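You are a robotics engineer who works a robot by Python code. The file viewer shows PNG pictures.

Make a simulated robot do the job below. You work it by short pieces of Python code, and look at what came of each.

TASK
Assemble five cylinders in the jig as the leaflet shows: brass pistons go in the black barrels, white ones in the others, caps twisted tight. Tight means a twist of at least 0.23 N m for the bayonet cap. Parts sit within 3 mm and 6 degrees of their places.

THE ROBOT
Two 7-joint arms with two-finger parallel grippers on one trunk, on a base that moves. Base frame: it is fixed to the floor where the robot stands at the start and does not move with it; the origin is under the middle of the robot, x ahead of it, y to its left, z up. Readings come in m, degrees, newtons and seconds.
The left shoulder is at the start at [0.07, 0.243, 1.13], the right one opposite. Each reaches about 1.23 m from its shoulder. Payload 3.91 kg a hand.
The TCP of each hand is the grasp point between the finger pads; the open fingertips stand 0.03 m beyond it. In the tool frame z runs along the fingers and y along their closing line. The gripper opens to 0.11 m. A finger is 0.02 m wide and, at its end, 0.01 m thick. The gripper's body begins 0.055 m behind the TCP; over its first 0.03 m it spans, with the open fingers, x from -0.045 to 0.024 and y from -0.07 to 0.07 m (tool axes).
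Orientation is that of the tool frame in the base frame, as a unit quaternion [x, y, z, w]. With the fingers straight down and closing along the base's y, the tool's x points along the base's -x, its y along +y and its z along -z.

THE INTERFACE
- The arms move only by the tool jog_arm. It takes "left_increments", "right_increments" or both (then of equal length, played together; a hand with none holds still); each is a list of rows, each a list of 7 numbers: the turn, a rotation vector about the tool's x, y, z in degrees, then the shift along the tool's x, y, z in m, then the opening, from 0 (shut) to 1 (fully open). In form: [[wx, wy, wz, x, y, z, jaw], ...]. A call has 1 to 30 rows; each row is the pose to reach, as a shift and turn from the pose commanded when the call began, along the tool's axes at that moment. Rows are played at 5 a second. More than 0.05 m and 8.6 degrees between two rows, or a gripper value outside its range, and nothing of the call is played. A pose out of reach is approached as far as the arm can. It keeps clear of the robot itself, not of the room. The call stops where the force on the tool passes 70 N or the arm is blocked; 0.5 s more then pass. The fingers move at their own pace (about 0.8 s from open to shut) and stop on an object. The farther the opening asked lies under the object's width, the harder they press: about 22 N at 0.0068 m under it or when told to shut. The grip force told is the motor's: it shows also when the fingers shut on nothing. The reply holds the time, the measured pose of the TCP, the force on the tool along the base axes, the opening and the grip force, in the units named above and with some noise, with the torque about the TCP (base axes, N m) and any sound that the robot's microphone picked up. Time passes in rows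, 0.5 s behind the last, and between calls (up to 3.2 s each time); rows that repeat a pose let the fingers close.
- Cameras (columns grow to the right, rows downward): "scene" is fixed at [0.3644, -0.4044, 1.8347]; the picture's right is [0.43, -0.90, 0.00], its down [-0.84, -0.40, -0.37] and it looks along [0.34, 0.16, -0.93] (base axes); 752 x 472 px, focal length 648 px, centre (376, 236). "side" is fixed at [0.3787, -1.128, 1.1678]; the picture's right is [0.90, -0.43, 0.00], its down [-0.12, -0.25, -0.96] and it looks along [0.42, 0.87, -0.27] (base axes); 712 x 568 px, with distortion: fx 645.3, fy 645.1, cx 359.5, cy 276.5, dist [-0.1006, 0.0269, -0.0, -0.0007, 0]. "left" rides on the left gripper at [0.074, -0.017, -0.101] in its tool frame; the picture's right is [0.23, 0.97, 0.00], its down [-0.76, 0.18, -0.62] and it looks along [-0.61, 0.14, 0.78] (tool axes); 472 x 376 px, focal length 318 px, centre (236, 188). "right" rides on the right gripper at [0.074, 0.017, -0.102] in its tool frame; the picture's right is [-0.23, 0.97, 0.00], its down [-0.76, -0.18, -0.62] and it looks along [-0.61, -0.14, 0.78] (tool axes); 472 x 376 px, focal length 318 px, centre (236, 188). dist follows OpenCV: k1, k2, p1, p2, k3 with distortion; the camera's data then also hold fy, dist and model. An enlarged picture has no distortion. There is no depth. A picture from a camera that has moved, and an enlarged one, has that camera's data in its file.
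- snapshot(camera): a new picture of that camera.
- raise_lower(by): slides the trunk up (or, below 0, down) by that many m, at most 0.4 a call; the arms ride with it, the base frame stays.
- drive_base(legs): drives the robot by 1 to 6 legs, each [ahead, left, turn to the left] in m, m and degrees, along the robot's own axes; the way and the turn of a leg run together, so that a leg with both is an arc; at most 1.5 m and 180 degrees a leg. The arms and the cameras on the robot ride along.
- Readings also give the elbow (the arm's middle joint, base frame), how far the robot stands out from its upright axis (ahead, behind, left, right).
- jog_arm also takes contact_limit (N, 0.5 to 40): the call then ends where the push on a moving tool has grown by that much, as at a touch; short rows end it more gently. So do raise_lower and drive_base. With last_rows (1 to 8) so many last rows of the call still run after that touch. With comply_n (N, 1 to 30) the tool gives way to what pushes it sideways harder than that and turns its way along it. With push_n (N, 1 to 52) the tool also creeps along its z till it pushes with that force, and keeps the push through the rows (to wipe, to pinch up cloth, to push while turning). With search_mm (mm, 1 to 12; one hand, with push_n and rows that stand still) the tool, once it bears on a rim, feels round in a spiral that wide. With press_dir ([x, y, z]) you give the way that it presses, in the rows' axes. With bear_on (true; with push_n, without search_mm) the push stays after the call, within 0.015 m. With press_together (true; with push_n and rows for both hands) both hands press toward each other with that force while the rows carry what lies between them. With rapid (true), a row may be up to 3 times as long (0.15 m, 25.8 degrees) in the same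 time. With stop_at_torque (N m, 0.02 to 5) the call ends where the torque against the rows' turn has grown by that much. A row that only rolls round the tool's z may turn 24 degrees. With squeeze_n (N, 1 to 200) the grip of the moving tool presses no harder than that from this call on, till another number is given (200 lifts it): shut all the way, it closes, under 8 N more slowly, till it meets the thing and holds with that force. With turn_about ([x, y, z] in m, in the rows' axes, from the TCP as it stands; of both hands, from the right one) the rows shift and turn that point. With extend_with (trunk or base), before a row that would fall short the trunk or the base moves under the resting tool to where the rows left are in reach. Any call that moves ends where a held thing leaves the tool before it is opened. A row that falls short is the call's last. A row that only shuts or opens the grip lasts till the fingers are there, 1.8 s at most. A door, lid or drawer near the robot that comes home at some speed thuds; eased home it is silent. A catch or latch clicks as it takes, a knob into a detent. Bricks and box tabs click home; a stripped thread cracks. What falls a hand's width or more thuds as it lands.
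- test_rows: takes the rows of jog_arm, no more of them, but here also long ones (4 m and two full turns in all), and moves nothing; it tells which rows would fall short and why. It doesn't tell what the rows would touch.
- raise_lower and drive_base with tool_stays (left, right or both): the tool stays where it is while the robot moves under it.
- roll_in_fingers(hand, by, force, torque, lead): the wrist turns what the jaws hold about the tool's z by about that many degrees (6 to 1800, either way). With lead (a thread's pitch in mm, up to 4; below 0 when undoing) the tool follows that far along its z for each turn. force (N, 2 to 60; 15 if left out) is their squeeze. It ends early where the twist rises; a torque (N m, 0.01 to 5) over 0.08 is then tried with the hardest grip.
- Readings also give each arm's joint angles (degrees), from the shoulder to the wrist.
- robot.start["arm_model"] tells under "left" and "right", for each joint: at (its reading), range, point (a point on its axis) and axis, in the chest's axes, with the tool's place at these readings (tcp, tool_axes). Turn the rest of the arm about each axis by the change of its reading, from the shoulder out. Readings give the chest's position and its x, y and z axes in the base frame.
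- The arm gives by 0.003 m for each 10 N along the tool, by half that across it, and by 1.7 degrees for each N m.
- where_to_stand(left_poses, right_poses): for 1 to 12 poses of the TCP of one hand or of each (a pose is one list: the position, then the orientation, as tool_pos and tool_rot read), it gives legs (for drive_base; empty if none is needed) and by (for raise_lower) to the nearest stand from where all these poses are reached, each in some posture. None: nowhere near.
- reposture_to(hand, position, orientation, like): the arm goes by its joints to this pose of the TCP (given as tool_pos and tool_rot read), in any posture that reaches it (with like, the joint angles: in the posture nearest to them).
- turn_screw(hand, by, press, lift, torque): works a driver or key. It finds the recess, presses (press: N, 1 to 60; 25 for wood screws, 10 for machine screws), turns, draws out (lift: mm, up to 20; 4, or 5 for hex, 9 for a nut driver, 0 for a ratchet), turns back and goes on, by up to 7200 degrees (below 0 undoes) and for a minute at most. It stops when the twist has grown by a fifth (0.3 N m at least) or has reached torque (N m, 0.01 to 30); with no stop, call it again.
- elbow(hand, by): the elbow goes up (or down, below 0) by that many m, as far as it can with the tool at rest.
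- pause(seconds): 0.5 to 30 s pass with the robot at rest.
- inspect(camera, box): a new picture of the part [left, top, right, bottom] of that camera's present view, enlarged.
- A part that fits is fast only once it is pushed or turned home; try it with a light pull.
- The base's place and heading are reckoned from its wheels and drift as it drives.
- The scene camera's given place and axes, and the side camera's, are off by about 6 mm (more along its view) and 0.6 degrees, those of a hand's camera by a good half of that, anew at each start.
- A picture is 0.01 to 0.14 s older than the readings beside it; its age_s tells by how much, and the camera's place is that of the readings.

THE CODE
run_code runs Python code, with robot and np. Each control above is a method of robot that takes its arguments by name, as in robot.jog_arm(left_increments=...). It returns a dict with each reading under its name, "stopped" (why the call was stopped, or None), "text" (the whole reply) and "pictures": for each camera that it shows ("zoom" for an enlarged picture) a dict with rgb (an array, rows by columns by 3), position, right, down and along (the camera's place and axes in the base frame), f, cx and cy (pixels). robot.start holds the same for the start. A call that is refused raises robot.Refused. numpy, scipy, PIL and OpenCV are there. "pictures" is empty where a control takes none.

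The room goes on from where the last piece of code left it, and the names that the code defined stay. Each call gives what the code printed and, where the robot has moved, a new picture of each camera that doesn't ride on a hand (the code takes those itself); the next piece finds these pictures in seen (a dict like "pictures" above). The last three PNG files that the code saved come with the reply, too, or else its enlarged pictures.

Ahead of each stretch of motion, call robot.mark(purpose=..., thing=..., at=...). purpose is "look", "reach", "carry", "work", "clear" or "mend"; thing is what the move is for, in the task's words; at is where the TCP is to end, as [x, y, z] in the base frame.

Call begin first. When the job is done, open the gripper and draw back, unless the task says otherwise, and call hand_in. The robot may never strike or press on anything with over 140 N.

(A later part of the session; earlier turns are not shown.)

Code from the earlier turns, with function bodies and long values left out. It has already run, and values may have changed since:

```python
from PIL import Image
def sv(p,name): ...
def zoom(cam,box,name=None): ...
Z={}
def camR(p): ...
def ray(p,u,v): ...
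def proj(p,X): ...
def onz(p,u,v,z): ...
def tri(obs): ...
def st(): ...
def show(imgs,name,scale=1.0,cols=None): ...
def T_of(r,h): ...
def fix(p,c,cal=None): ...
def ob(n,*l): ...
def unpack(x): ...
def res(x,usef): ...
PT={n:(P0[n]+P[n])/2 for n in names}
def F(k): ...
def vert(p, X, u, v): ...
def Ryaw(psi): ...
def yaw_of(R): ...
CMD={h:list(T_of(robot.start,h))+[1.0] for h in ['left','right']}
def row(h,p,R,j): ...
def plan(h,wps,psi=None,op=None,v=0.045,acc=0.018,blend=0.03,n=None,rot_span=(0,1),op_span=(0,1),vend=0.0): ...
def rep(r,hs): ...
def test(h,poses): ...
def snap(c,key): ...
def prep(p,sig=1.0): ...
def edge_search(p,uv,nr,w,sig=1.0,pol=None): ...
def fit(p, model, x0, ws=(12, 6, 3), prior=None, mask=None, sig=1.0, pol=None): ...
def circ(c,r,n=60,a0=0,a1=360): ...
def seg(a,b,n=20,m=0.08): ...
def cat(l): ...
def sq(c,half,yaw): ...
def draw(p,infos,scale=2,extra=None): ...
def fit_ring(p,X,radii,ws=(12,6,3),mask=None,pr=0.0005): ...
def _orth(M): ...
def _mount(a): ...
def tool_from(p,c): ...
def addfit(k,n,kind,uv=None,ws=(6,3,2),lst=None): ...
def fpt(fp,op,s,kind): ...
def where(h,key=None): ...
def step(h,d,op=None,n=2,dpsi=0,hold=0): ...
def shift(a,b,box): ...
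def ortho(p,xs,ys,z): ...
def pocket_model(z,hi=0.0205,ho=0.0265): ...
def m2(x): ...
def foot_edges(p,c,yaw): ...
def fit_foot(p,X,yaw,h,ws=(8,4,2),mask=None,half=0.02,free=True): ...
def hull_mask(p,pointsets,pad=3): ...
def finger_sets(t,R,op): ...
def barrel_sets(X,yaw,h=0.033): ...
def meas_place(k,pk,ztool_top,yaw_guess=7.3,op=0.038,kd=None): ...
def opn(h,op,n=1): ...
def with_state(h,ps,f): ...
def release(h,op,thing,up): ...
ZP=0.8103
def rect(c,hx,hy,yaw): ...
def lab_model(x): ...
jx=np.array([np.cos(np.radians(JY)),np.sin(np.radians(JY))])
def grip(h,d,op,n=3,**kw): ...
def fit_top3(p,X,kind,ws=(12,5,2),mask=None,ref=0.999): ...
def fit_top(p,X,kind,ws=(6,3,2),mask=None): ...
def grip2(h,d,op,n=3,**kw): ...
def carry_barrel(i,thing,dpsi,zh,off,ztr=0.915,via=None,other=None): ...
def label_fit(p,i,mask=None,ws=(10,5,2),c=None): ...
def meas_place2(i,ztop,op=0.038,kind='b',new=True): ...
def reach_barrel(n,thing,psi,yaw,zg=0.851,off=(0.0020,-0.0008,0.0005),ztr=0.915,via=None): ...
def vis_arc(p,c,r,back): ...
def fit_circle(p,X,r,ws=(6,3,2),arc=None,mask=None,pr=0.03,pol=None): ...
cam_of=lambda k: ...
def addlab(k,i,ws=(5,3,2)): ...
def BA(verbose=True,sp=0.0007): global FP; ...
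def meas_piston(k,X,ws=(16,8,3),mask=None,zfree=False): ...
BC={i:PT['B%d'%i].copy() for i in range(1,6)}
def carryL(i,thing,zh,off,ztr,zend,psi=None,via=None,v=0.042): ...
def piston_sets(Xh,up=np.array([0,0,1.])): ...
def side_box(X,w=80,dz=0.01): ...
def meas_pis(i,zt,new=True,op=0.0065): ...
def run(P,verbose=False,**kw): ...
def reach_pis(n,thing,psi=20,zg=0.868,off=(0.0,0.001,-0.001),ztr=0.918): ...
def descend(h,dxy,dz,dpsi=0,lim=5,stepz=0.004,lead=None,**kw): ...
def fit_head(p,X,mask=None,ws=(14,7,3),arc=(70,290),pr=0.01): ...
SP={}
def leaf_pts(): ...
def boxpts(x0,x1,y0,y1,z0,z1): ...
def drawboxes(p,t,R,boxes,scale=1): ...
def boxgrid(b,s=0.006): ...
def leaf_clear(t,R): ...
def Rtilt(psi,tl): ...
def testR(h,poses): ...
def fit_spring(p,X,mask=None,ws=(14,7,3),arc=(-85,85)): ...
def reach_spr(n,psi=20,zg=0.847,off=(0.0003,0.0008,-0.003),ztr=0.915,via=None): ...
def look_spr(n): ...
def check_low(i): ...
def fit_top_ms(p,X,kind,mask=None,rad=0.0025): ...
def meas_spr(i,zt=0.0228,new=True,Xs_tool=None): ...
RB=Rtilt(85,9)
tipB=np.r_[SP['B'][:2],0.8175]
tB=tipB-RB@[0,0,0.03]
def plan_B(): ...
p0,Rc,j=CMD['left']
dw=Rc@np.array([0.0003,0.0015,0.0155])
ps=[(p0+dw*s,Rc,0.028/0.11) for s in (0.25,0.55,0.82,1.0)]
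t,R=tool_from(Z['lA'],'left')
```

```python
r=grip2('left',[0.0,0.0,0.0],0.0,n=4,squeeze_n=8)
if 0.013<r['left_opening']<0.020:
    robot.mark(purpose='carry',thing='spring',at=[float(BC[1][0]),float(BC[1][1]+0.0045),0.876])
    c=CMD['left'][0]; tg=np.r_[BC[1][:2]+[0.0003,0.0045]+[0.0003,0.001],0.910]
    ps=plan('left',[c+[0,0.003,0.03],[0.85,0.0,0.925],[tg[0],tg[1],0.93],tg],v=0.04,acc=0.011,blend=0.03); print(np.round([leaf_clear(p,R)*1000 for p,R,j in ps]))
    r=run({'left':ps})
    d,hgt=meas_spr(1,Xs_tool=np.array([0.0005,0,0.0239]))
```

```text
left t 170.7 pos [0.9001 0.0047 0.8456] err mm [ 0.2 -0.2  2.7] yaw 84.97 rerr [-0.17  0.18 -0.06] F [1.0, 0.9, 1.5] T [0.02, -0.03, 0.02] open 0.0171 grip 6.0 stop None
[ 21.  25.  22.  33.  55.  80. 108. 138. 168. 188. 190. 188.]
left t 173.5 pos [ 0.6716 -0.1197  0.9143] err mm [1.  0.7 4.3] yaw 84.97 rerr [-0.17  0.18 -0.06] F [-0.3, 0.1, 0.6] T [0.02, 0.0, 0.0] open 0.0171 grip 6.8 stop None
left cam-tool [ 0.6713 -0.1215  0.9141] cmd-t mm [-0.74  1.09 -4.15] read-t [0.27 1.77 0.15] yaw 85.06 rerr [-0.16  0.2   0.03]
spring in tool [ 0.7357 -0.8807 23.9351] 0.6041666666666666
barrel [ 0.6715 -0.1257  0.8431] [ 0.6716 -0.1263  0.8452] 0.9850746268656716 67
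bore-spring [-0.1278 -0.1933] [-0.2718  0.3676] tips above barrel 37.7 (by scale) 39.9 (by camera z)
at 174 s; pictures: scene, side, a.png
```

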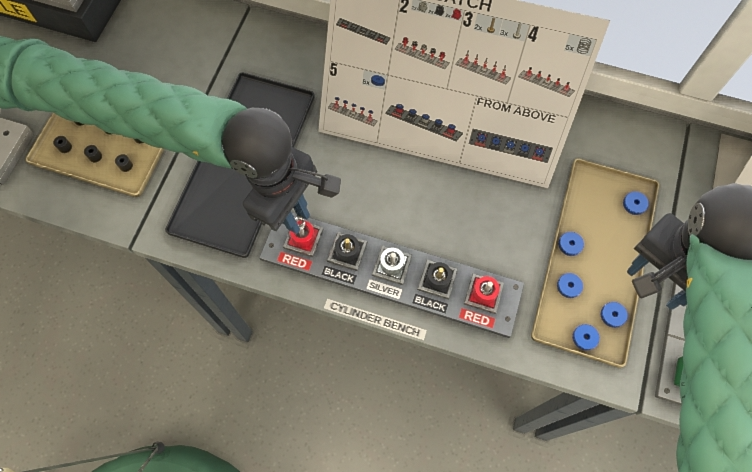

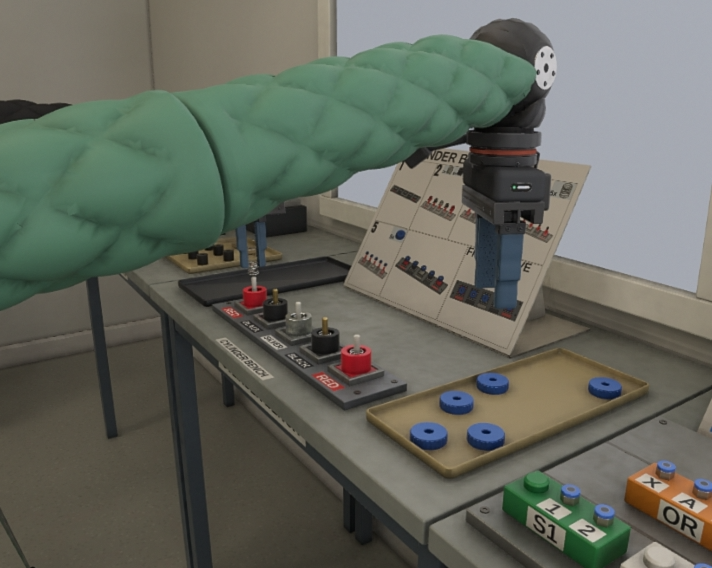

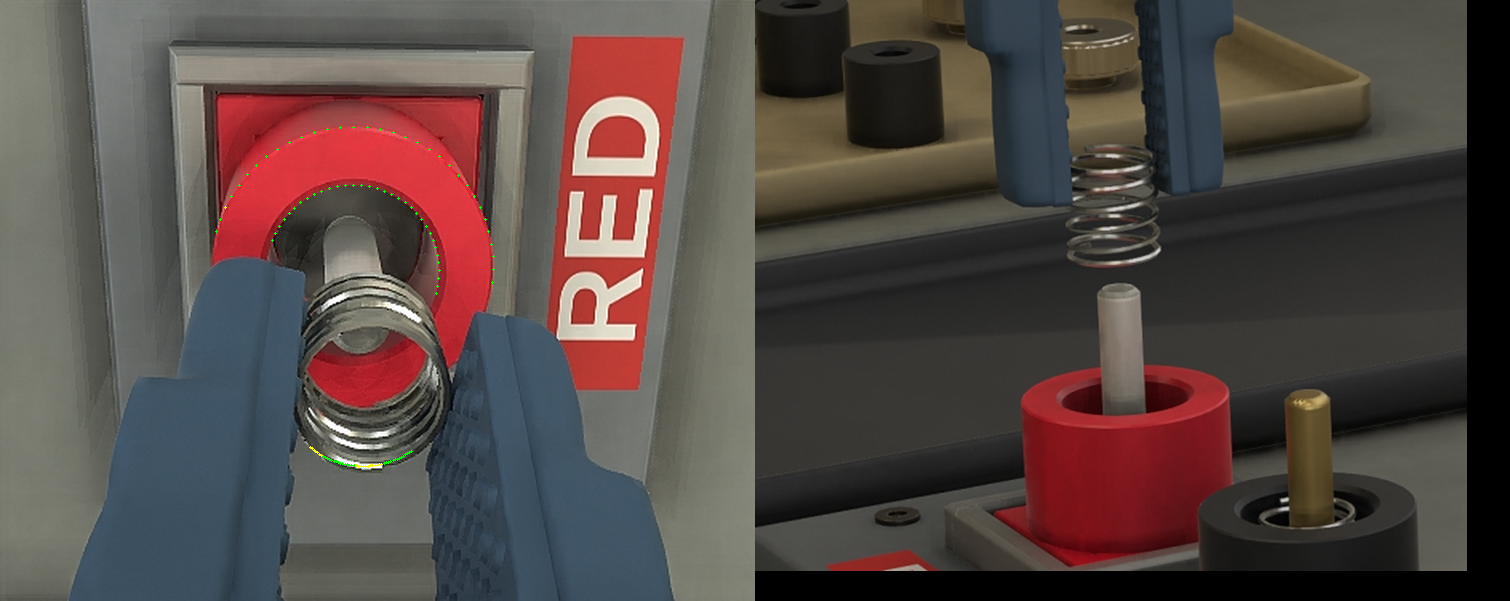

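```python
r=descend('left',[0.0011,-0.0002],-0.037,lim=4,stepz=0.0047)
check_low(1)
```

```text
left t 175.6 pos [ 0.6708 -0.1191  0.8775] err mm [-0.9  1.5  4.5] yaw 84.97 rerr [-0.17  0.18 -0.06] F [-0.1, -0.2, -0.3] T [-0.03, 0.01, -0.01] open 0.0171 grip 6.3 stop None
went down mm 36.800000000000054
left cam-tool [ 0.6707 -0.122   0.8747] cmd-t mm [ 0.99  1.38 -1.69] read-t [0.1  2.85 2.81] yaw 85.12 rerr [-0.15  0.35  0.07]
barrel in tool [-0.7327 -0.6795 31.082 ] (camera z: [-1.1265 -0.5887 31.8444] ) 0.9130434782608695 23
at 176 s; pictures: scene, side, a.png
```

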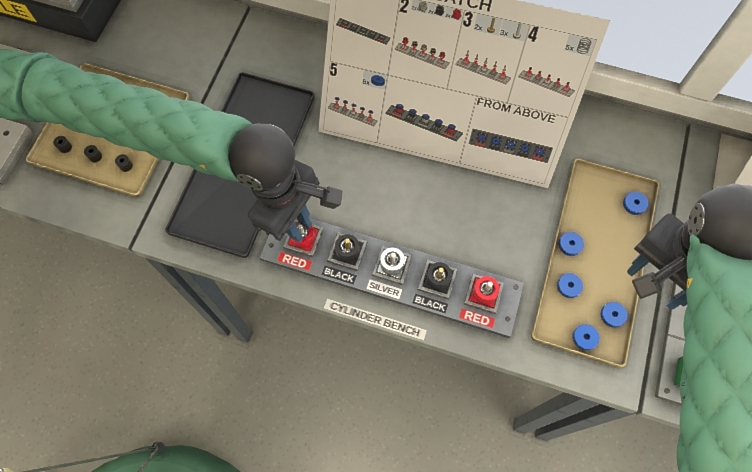

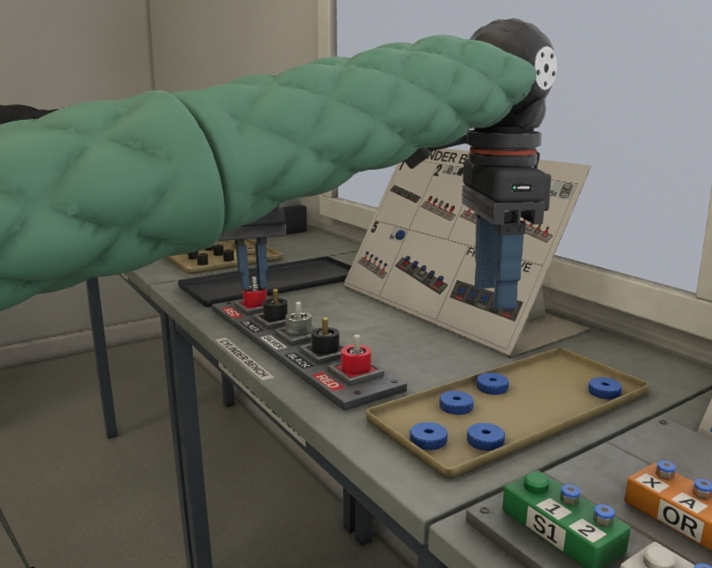

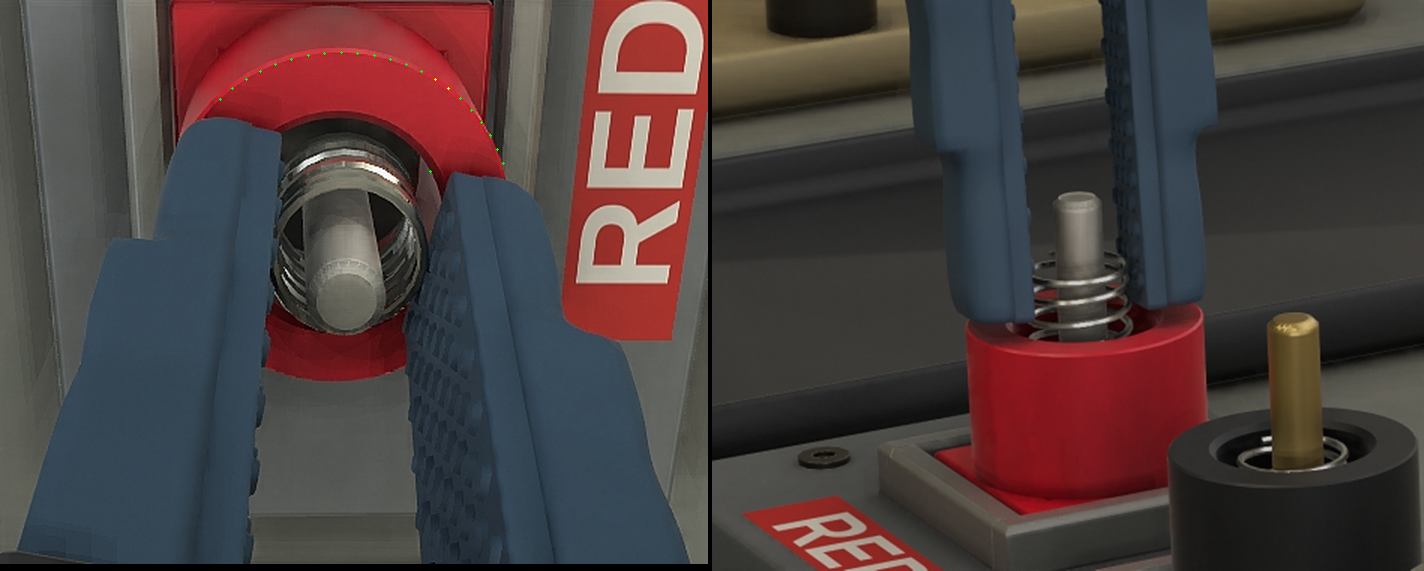

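```python
robot.mark(purpose='clear',thing='spring',at=[0.66,0.15,1.03])
r=run({'left':opn('left',0.032)})
c=CMD['left'][0]
r=run({'left':plan('left',[[c[0],c[1]+0.004,0.94],[0.66,0.15,1.03]],psi=20,op=0.11,v=0.042,acc=0.012,blend=0.04,rot_span=(0.13,1.0),op_span=(0.25,0.9))},squeeze_n=200)
Z['s70']=zoom('scene',[275,205,385,290]);Z['s71']=zoom('scene',[365,235,515,325]); Z['d70']=zoom('side',[232,272,322,344]); Z['d71']=zoom('side',[295,310,385,382])
show([Z['s70'],Z['s71']],'a.png'); show([Z['d70'],Z['d71']],'b.png')
Z['r70']=snap('right','r70'); show([Z['r70']],'c.png',2)
```

```text
left t 176.3 pos [ 0.671  -0.1195  0.8776] err mm [-0.7  1.1  4.6] yaw 85.04 rerr [ 0.07 -0.07  0.05] F [0.6, -0.6, 0.2] T [-0.03, 0.0, 0.01] open 0.032 grip 0.2 stop None
left t 179.2 pos [0.6596 0.1518 1.033 ] err mm [-0.4  1.8  3. ] yaw 19.70 rerr [-0.13  0.09 -0.3 ] F [0.5, 0.1, 1.0] T [0.0, -0.06, -0.04] open 0.1097 grip 0.1 stop None
at 179 s; pictures: scene, side, a.png, b.png, c.png
```

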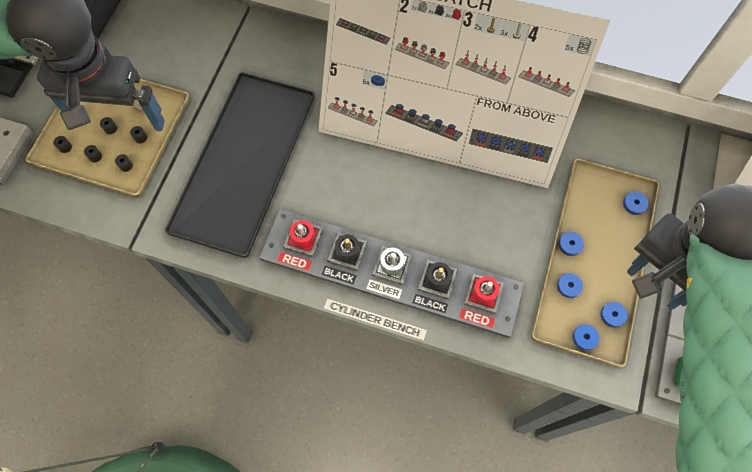

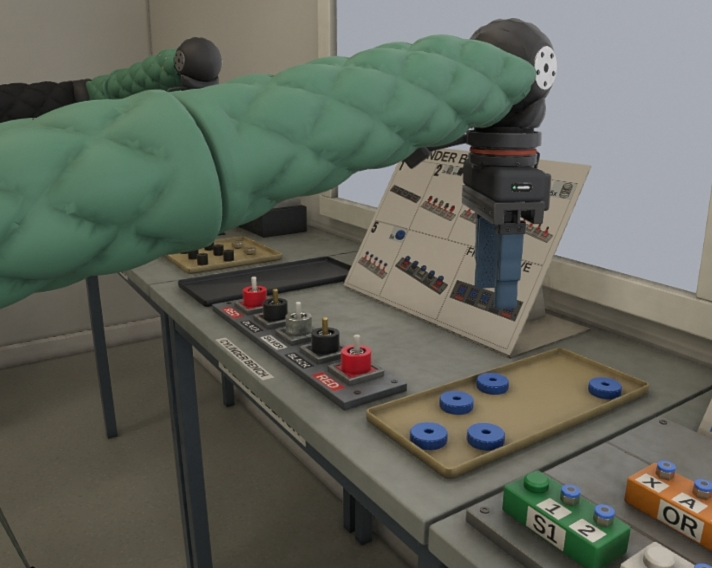

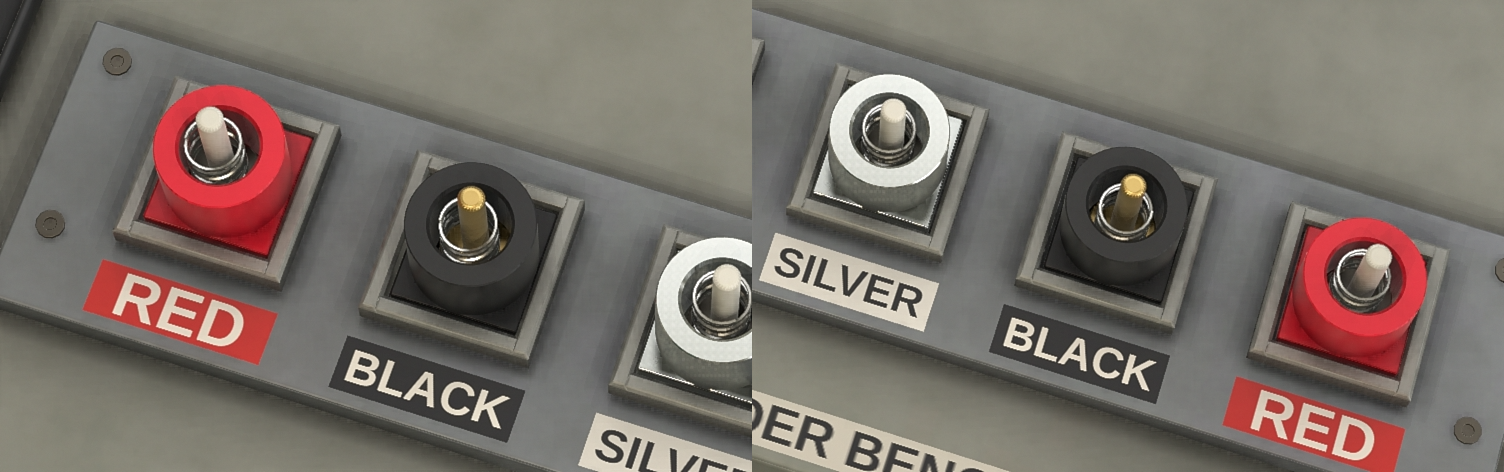

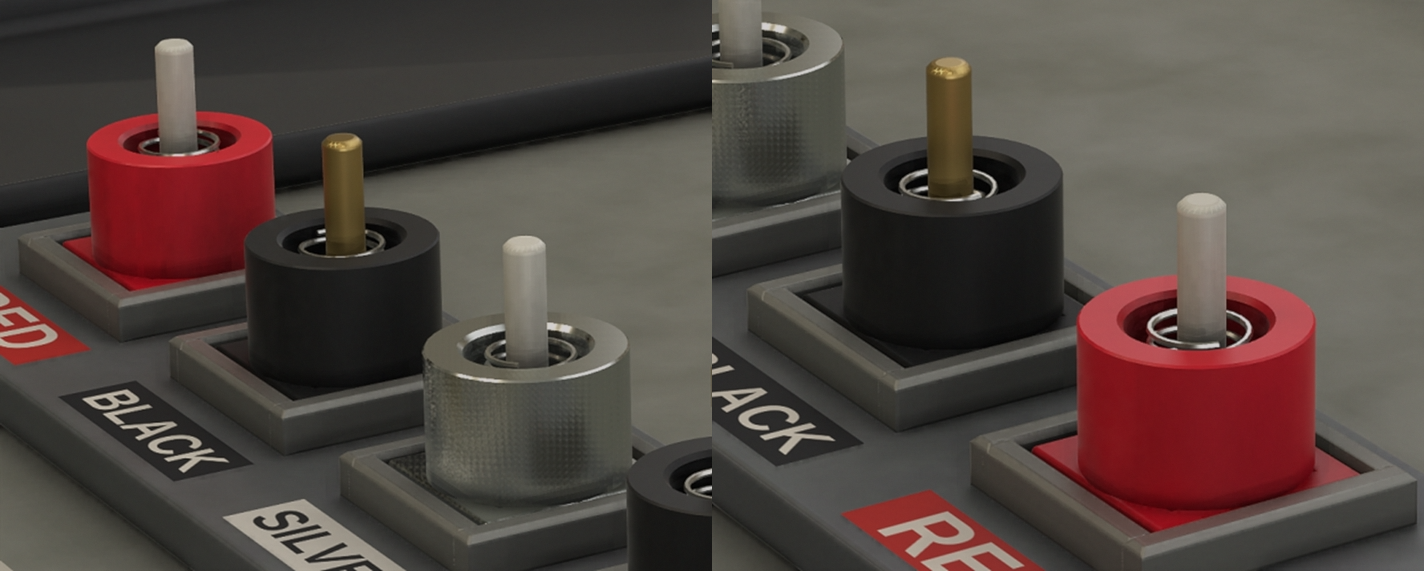

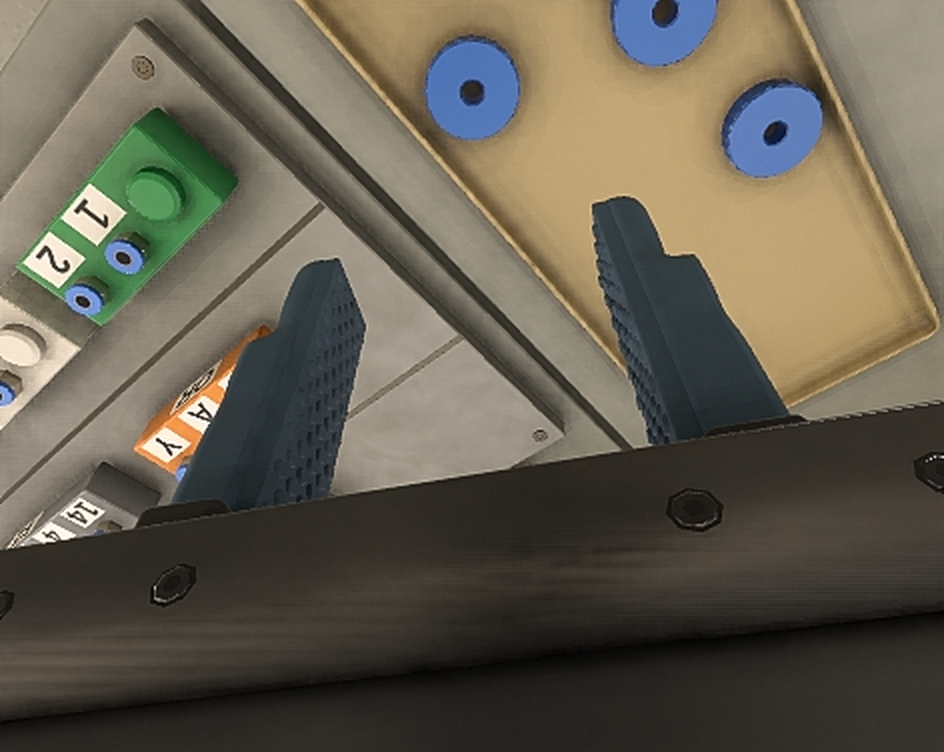

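```python
Z['s72']=zoom('scene',[520,150,680,375]); p=F('s72')
xs=np.arange(0.66,1.05,0.0005); ys=np.arange(-0.70,-0.48,0.0005)
O=ortho(F('sR'),xs,ys,0.812).copy()
def topx(P): return (np.c_[(ys[-1]-P[:,1])/0.0005,(xs[-1]-P[:,0])/0.0005])
O2=ortho(p,xs,ys,0.812).copy()
im=Image.fromarray(np.hstack([O,O2])); im=im.resize((im.width*3//2,im.height*3//2)); im.save('a.png'); print(O.shape)
for n in ['c1','c2','c3','c4','c5']:
    X,sc,I=fit_top(p,PT[n],'c',ws=(4,2)); print(n,PT[n],(X-PT[n])*1000,I['frac'])
```

```text
(780, 440, 3)
c1 [ 0.7138 -0.6084  0.8144] [-0.2282 -0.1869  0.    ] 1.0
c2 [ 0.7681 -0.6376  0.8144] [-0.1151 -0.171   0.    ] 1.0
c3 [ 0.784  -0.5581  0.8144] [0.116 0.397 0.   ] 1.0
c4 [ 0.8545 -0.5351  0.8144] [-0.0039 -0.2526  0.    ] 1.0
c5 [ 0.9731 -0.6113  0.8144] [-0.0953  0.0135  0.    ] 1.0
at 179 s; pictures: a.png
```

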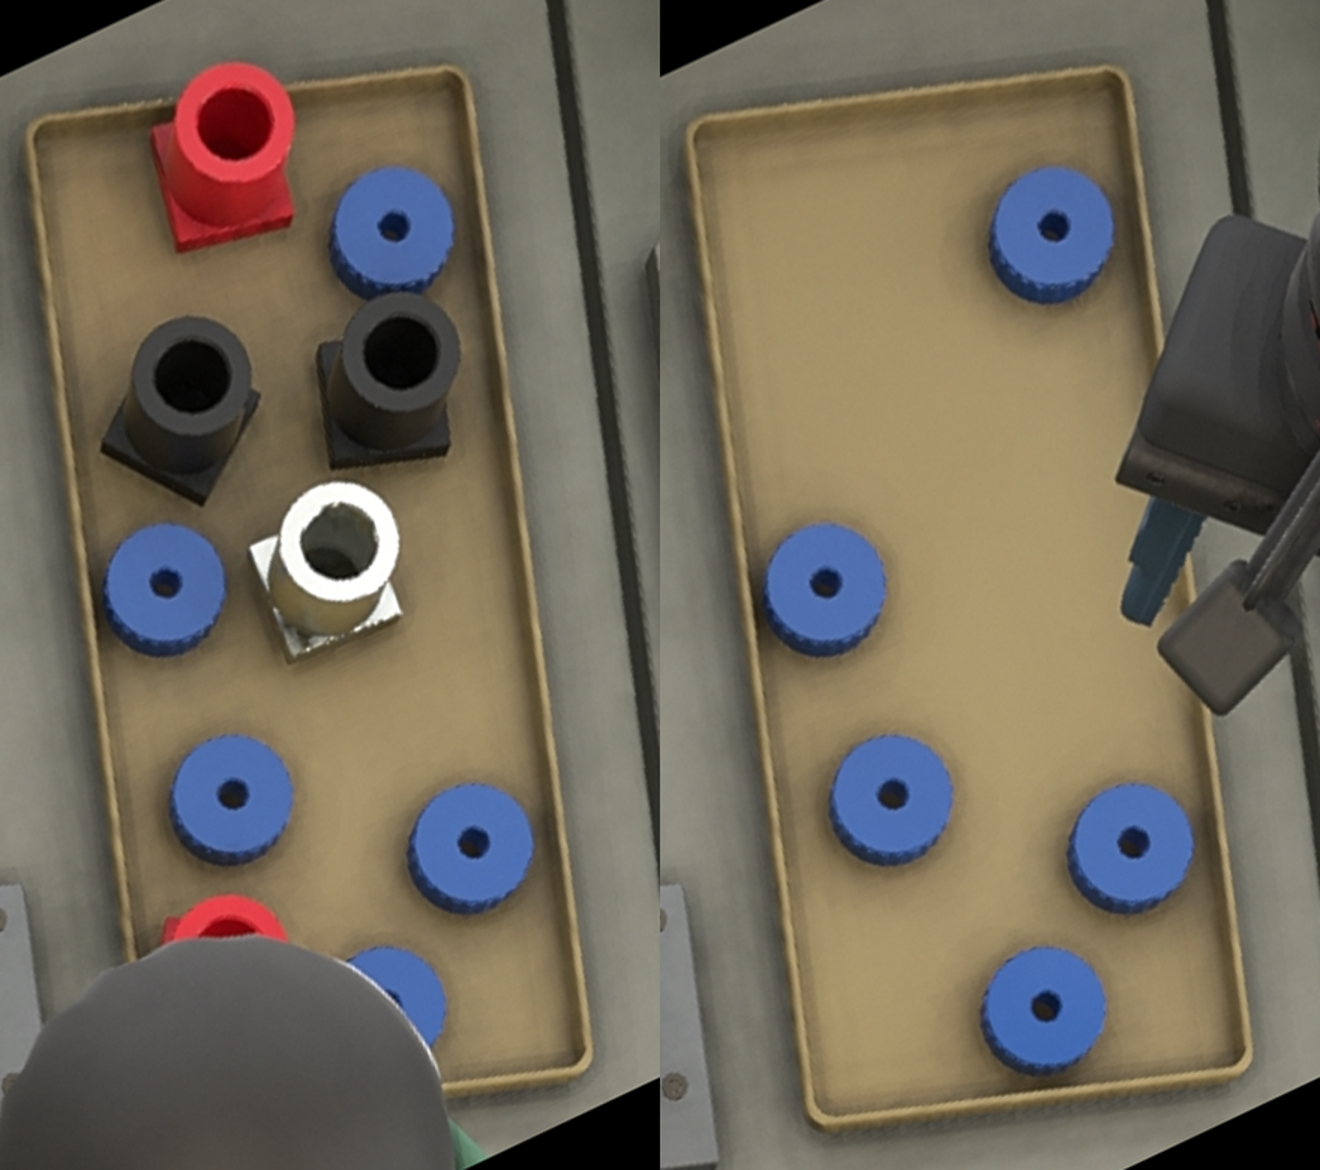

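```python
cor=np.array([[1.0495-v/3000,-0.4805-u/3000] for u,v in [(37,130),(457,80),(578,1058),(160,1112)]])
def cap_clear(n,psi,op,others):
    R=Ryaw(psi)[:2,:2]; g=np.array([[x,s*y] for x in np.linspace(-.0105,.0105,8) for y in np.linspace(op/2,op/2+.0105,4) for s in (-1,1)])@R.T+PT[n][:2]
    d=[np.linalg.norm(g-PT[m][:2],axis=1).min()-0.0203 for m in others]
    for i in range(4):
        a,b=cor[i],cor[(i+1)%4]; e=(b-a)/np.linalg.norm(b-a); nn=np.array([e[1],-e[0]]); nn*=np.sign((cor.mean(0)-a)@nn); d.append(((g-a)@nn).min())
    return min(d)
order=['c2','c4','c5','c3','c1']
for k,n in enumerate(order): print(n,{psi:round(cap_clear(n,psi,0.052,order[k+1:])*1000) for psi in (5,-5,-15,-30,-45,-60,-70,-83,-95)})
for i,ks,kd in [(1,'s70','d70'),(2,'s70','d70'),(3,'s71','d70'),(4,'s71','d71'),(5,'s71','d71')]:
    kind='s' if i==3 else 'b'; p=F(ks); q=F(kd); rod=[np.vstack([circ(BC[i]+[0,0,.023],.005,12)[0],circ(BC[i],.005,12)[0]])]
    Xs,sc,I=fit_top(p,BC[i],kind,ws=(3,2),mask=hull_mask(p,rod)); Xr,rr,I2=fit_circle(p,BC[i]+[0,0,0.0208],0.004,ws=(6,3,2),arc=(-100,100),pr=0.005)
    print(i,'barrel moved',(Xs-BC[i])[:2]*1000,'rod-barrel',(Xr-Xs)[:2]*1000,'r %.2f'%(rr*1000))
def reach_cap(n,psi,zg=0.838,off=(0.003,-0.0005,0.001),ztr=0.915,via=None,up=True):
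    X=PT[n]; robot.mark(purpose='reach',thing='cap',at=[float(X[0]),float(X[1]),0.835])
    c=CMD['right'][0]; tg=np.r_[X[:2],zg]+np.array(off)
    w=([[c[0],c[1],ztr]] if up else [])+([[*via,ztr]] if via is not None else [])+[[tg[0],tg[1],ztr-0.025],tg]
    r=run({'right':plan('right',w,psi=psi,op=0.053,v=0.04,acc=0.011,blend=0.028,rot_span=(0.13 if up else 0,0.8))})
    return look_cap(n)
def look_cap(n,op=0.053):
    t,R=where('right','rA'); Z['rB']=zoom('right',[155,80,325,215]); p=F('rB')
    X1,sc,I=fit_top(p,PT[n],'c',ws=(16,8,3,2),mask=hull_mask(p,finger_sets(t,R,op))); o=p['position']; X3=o+(X1-o)*1.005/sc
    print(X1,'scale %.4f'%sc,I['frac'],'in tool',R.T@(X1-t)*1000,'by scale',R.T@(X3-t)*1000,'world',(X3-t)*1000)
    Z['dA']=zoom('side',side_box(PT[n],80,0.005)); show([draw(p,[I],1.5),Z['dA']],'a.png'); return X3-t
dv=reach_cap('c2',-83,up=False)
```

```text
c2 {5: -10, -5: -11, -15: -11, -30: -9, -45: -4, -60: 3, -70: 8, -83: 8, -95: 4}
c4 {5: -14, -5: -15, -15: -15, -30: -12, -45: -8, -60: -1, -70: 5, -83: 13, -95: 5}
c5 {5: -9, -5: -10, -15: -10, -30: -8, -45: -3, -60: 4, -70: 9, -83: 10, -95: 9}
c3 {5: 0, -5: -1, -15: -1, -30: 2, -45: 6, -60: 13, -70: 19, -83: 27, -95: 19}
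c1 {5: 13, -5: 7, -15: 2, -30: -5, -45: -10, -60: -13, -70: -13, -83: -11, -95: -13}
1 barrel moved [0.9301 0.5152] rod-barrel [-0.3354  0.3591] r 4.00
2 barrel moved [0.3052 0.0753] rod-barrel [ 0.0759 -1.2073] r 4.00
3 barrel moved [ 0.0896 -0.0176] rod-barrel [-0.3798 -1.1001] r 4.00
4 barrel moved [ 0.9421 -0.0461] rod-barrel [-1.0442 -0.4214] r 4.00
5 barrel moved [ 0.2062 -0.2051] rod-barrel [ 0.3745 -0.7276] r 4.00
right t 183.0 pos [ 0.7694 -0.636   0.8385] err mm [-1.7  2.1 -0.5] yaw -82.94 rerr [0.08 0.09 0.06] F [-0.3, 0.4, 0.2] T [0.02, -0.02, 0.0] open 0.0529 grip 0.0 stop None
right cam-tool [ 0.771  -0.6368  0.8375] cmd-t mm [ 0.09 -1.3   1.54] read-t [-1.65  0.84  1.04] yaw -82.85 rerr [0.11 0.11 0.15]
[ 0.7707 -0.6375  0.8144] scale 0.9962 0.9905660377358491 in tool [-0.7048 -0.4315 23.0649] by scale [-1.3365 -0.5785 24.1548] world [ -0.4527  -1.3498 -24.1567]
at 183 s; pictures: scene, side, a.png
```

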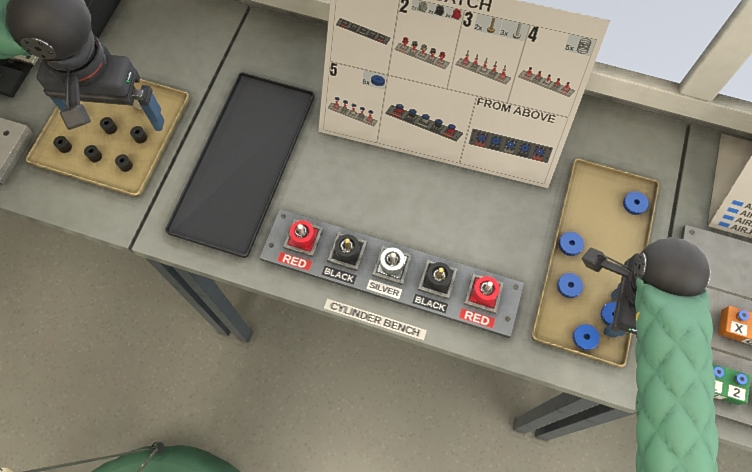

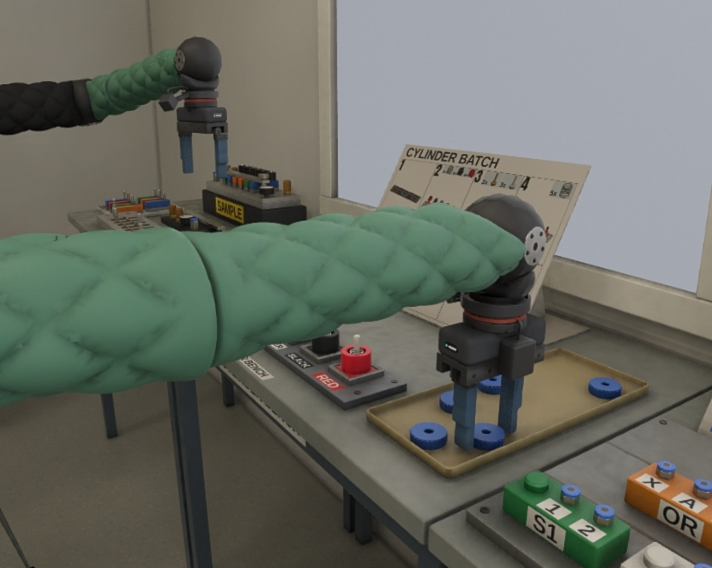

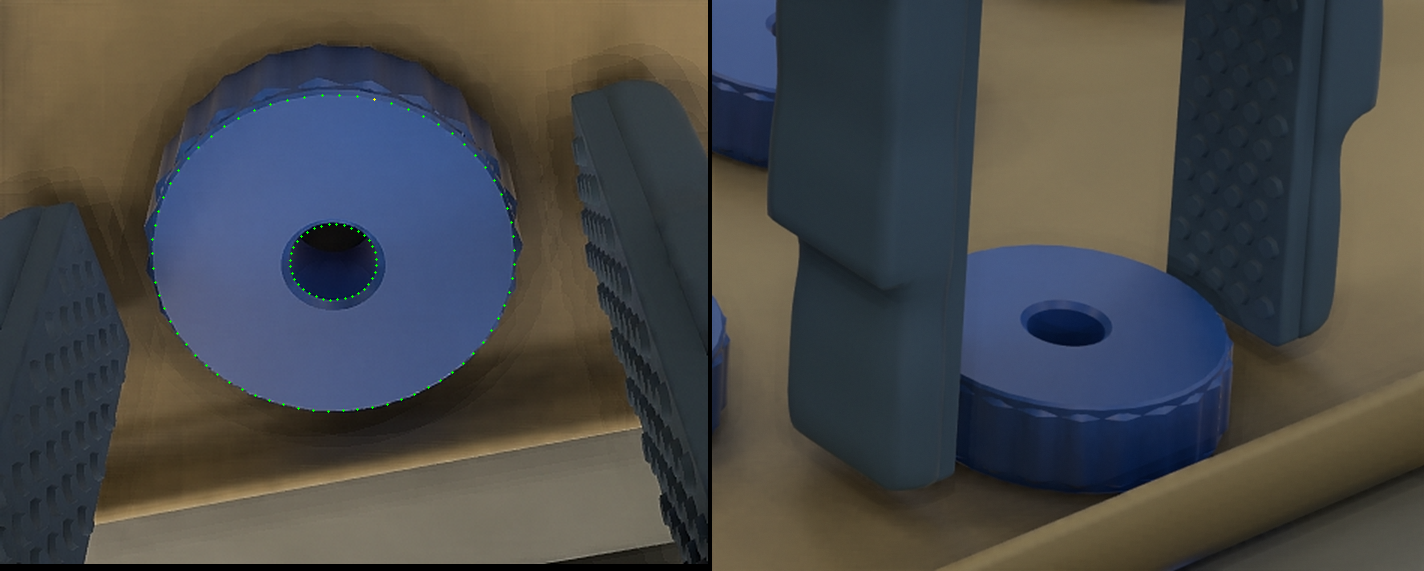

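```python
BCn={1:BC[1]+[0.0008,0.0004,0],2:BC[2]+[0.0003,0,0],3:BC[3].copy(),4:BC[4]+[0.0007,0,0],5:BC[5]+[0.0002,-0.0002,0]}
ROD={1:np.array([-0.0003,0.0004]),2:np.array([0.0001,-0.001]),3:np.array([-0.0003,-0.0008]),4:np.array([-0.0007,-0.0004]),5:np.array([0.0004,-0.0007])}
r=grip2('right',[-0.0004,-0.0010,-0.003],0.0,n=3)
dv=look_cap('c2',0.039)
def carry_cap(i,psi,zh=0.903,off=(0.0025,-0.0003,0.0),ztr=0.92,via=None):
    robot.mark(purpose='carry',thing='cap',at=[float(BCn[i][0]),float(BCn[i][1]),0.876])
    c=CMD['right'][0]; tg=np.r_[BCn[i][:2],zh]+np.array(off)
    return run({'right':plan('right',[[c[0],c[1],ztr]]+([[*via,ztr]] if via is not None else [])+[[tg[0],tg[1],ztr],tg],psi=psi,v=0.042,acc=0.012,blend=0.03,rot_span=(0.1,0.85))})
if 0.036<r['right_opening']<0.042:
    r=carry_cap(1,-10)
    t,R=where('right','rA'); Z['rB']=zoom('right',[150,40,330,210]); Z['dA']=zoom('side',side_box(BC[1],80,0.02)); Z['lB']=snap('left','lB'); show([Z['rB'],Z['dA']],'b.png',1.4); print(r['text'].split('right joints')[1][:60])
```

```text
right t 184.1 pos [ 0.77   -0.6369  0.8353] err mm [-0.7  2.2 -0.7] yaw -82.94 rerr [0.08 0.09 0.06] F [-1.4, 0.8, -0.2] T [-0.03, -0.01, -0.04] open 0.0378 grip 22.1 stop None
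right cam-tool [ 0.7691 -0.6385  0.8341] cmd-t mm [ 1.65 -0.59  1.93] read-t [0.92 1.64 1.23] yaw -82.92 rerr [0.11 0.1  0.08]
[ 0.769  -0.6377  0.8144] scale 1.0087 0.9767441860465116 in tool [ 0.7682  0.0274 19.6747] by scale [ 1.0282  0.0874 19.2295] world [ -0.0732   1.0674 -19.2274]
right t 188.7 pos [ 0.6698 -0.1231  0.902 ] err mm [-3.5  2.7 -1. ] yaw -10.21 rerr [-0.24 -0.09 -0.21] F [0.3, -0.1, -0.7] T [0.02, 0.01, -0.01] open 0.0378 grip 22.0 stop None
right cam-tool [ 0.6696 -0.123   0.9017] cmd-t mm [ 3.72 -2.78  1.33] read-t [ 0.23 -0.11  0.33] yaw -10.24 rerr [-0.18  0.02 -0.24]
 allow a turn about the tool's z of: [270.0, -70.0]
trunk tr
at 189 s; pictures: scene, side, a.png, b.png
```

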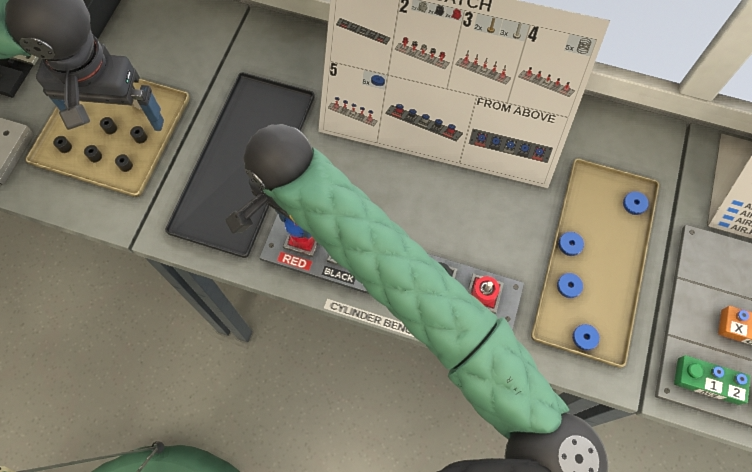

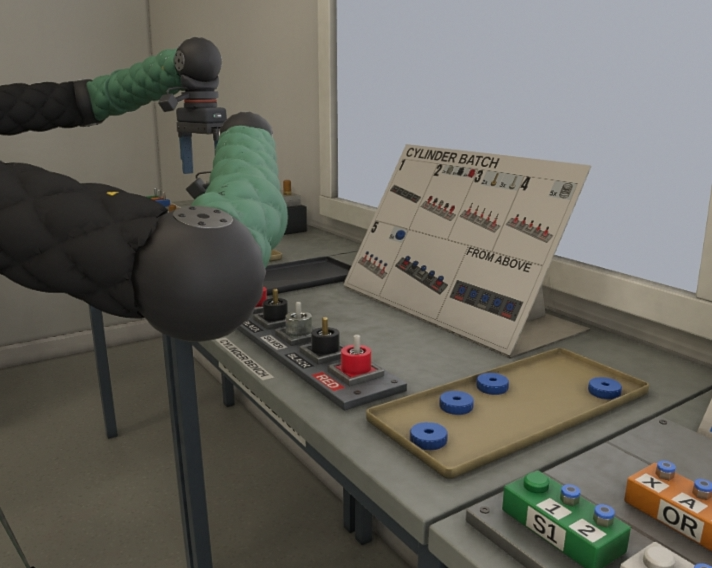

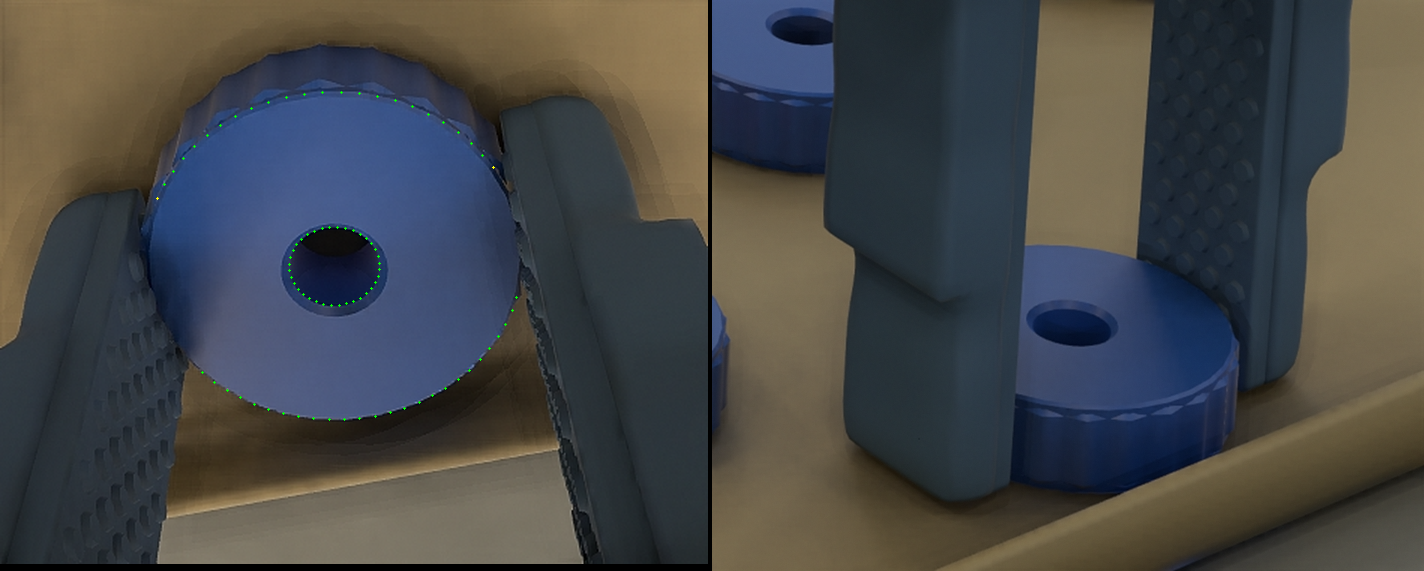

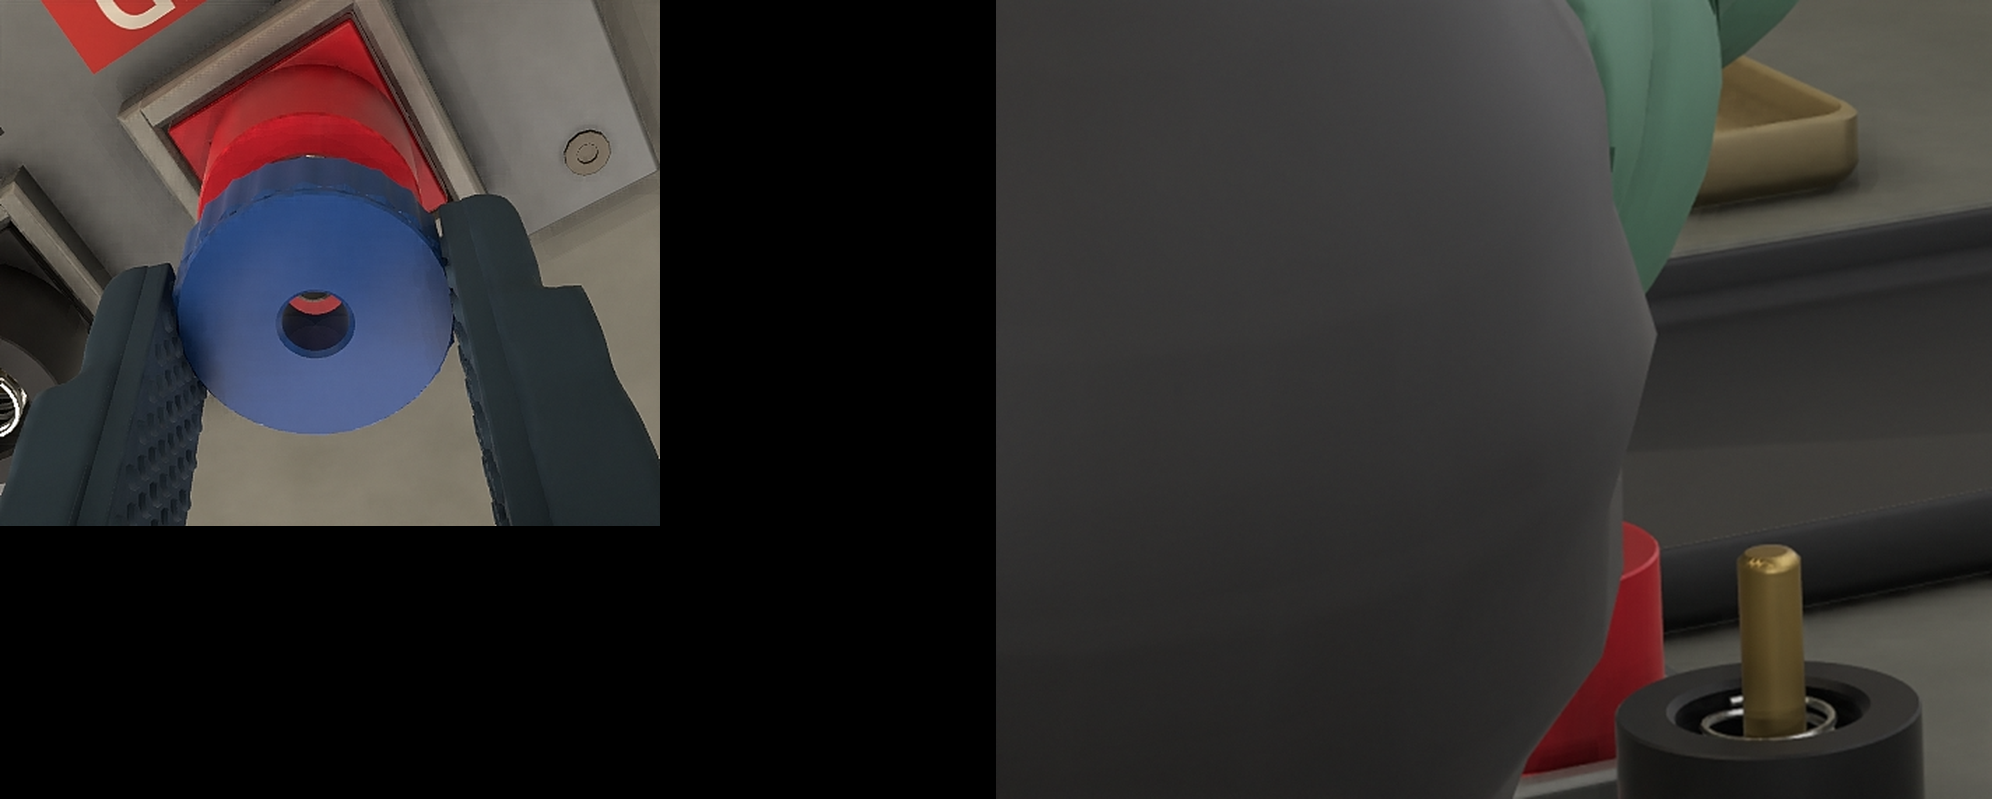

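```python
def meas_cap(i,zt=0.0202,new=True):
    if new: where('right','rA'); Z['rB']=zoom('right',[150,40,330,210]); Z['rC']=zoom('right',[110,0,290,110]); Z['dA']=zoom('side',side_box(BC[i],80,0.02))
    t,R=tool_from(Z['rB'],'right'); p=F('rB'); fs=finger_sets(t,R,0.039); kind='s' if i==3 else 'b'
    Xc,sc,I1=fit_top(p,t+R@np.array([0,0,zt]),'c',ws=(12,6,3,2),mask=hull_mask(p,fs)); print('cap in tool',R.T@(Xc-t)*1000,'scale %.4f'%sc,I1['frac'])
    q=F('rC'); pk,jy,I3=label_fit(q,i,ws=(10,5,3,2)); print('label: pocket',pk,'yaw %.2f z %.4f'%(jy,I3['z']),I3['frac'],I3['ok'].sum())
    zl=I3['z'] if I3['ok'].sum()>50 else ZP
    pk0=PT['L%d'%i][:2]+0.0415*jx; Xl=np.r_[pk+BCn[i][:2]-pk0,zl+0.0328]
    mk=hull_mask(p,fs+[np.vstack([circ(Xc,.0205,24)[0],circ(Xc-[0,0,.012],.0205,24)[0]])],4)
    rr=0.0195 if kind=='b' else 0.0191; zz=Xl[2]-(0.0003 if kind=='b' else 0)
    x,I2=fit(p,lambda x: circ([x[0],x[1],zz],rr,140),Xl[:2],ws=(6,3,2),prior=[.01,.01],mask=mk)
    Xbot=Xc+R[:,2]*0.012
    print('barrel-cap: by label',(Xl-Xbot)*1000,'by rim',(x-Xbot[:2])*1000,I2['frac'],I2['ok'].sum(),'rod offset',ROD[i]*1000)
    show([draw(p,[I1,I2],1.6),draw(q,[I3],1.6)],'a.png'); sv(Z['dA'],'b.png'); return Xl-Xbot,x-Xbot[:2],R.T@(Xc-t)
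_=meas_cap(1)
```

```text
right cam-tool [ 0.6696 -0.123   0.9017] cmd-t mm [ 3.72 -2.78  1.33] read-t [ 0.23 -0.11  0.33] yaw -10.24 rerr [-0.18  0.02 -0.24]
cap in tool [ 0.4318 -0.067  20.2001] scale 1.0098 0.9069767441860465
label: pocket [ 0.67   -0.1248] yaw 7.28 z 0.8117 1.0 65
barrel-cap: by label [  1.687   -2.2331 -25.0044] by rim [ 1.7867 -1.7751] 0.9454545454545454 55 rod offset [-0.3  0.4]
at 189 s; pictures: a.png, b.png
```

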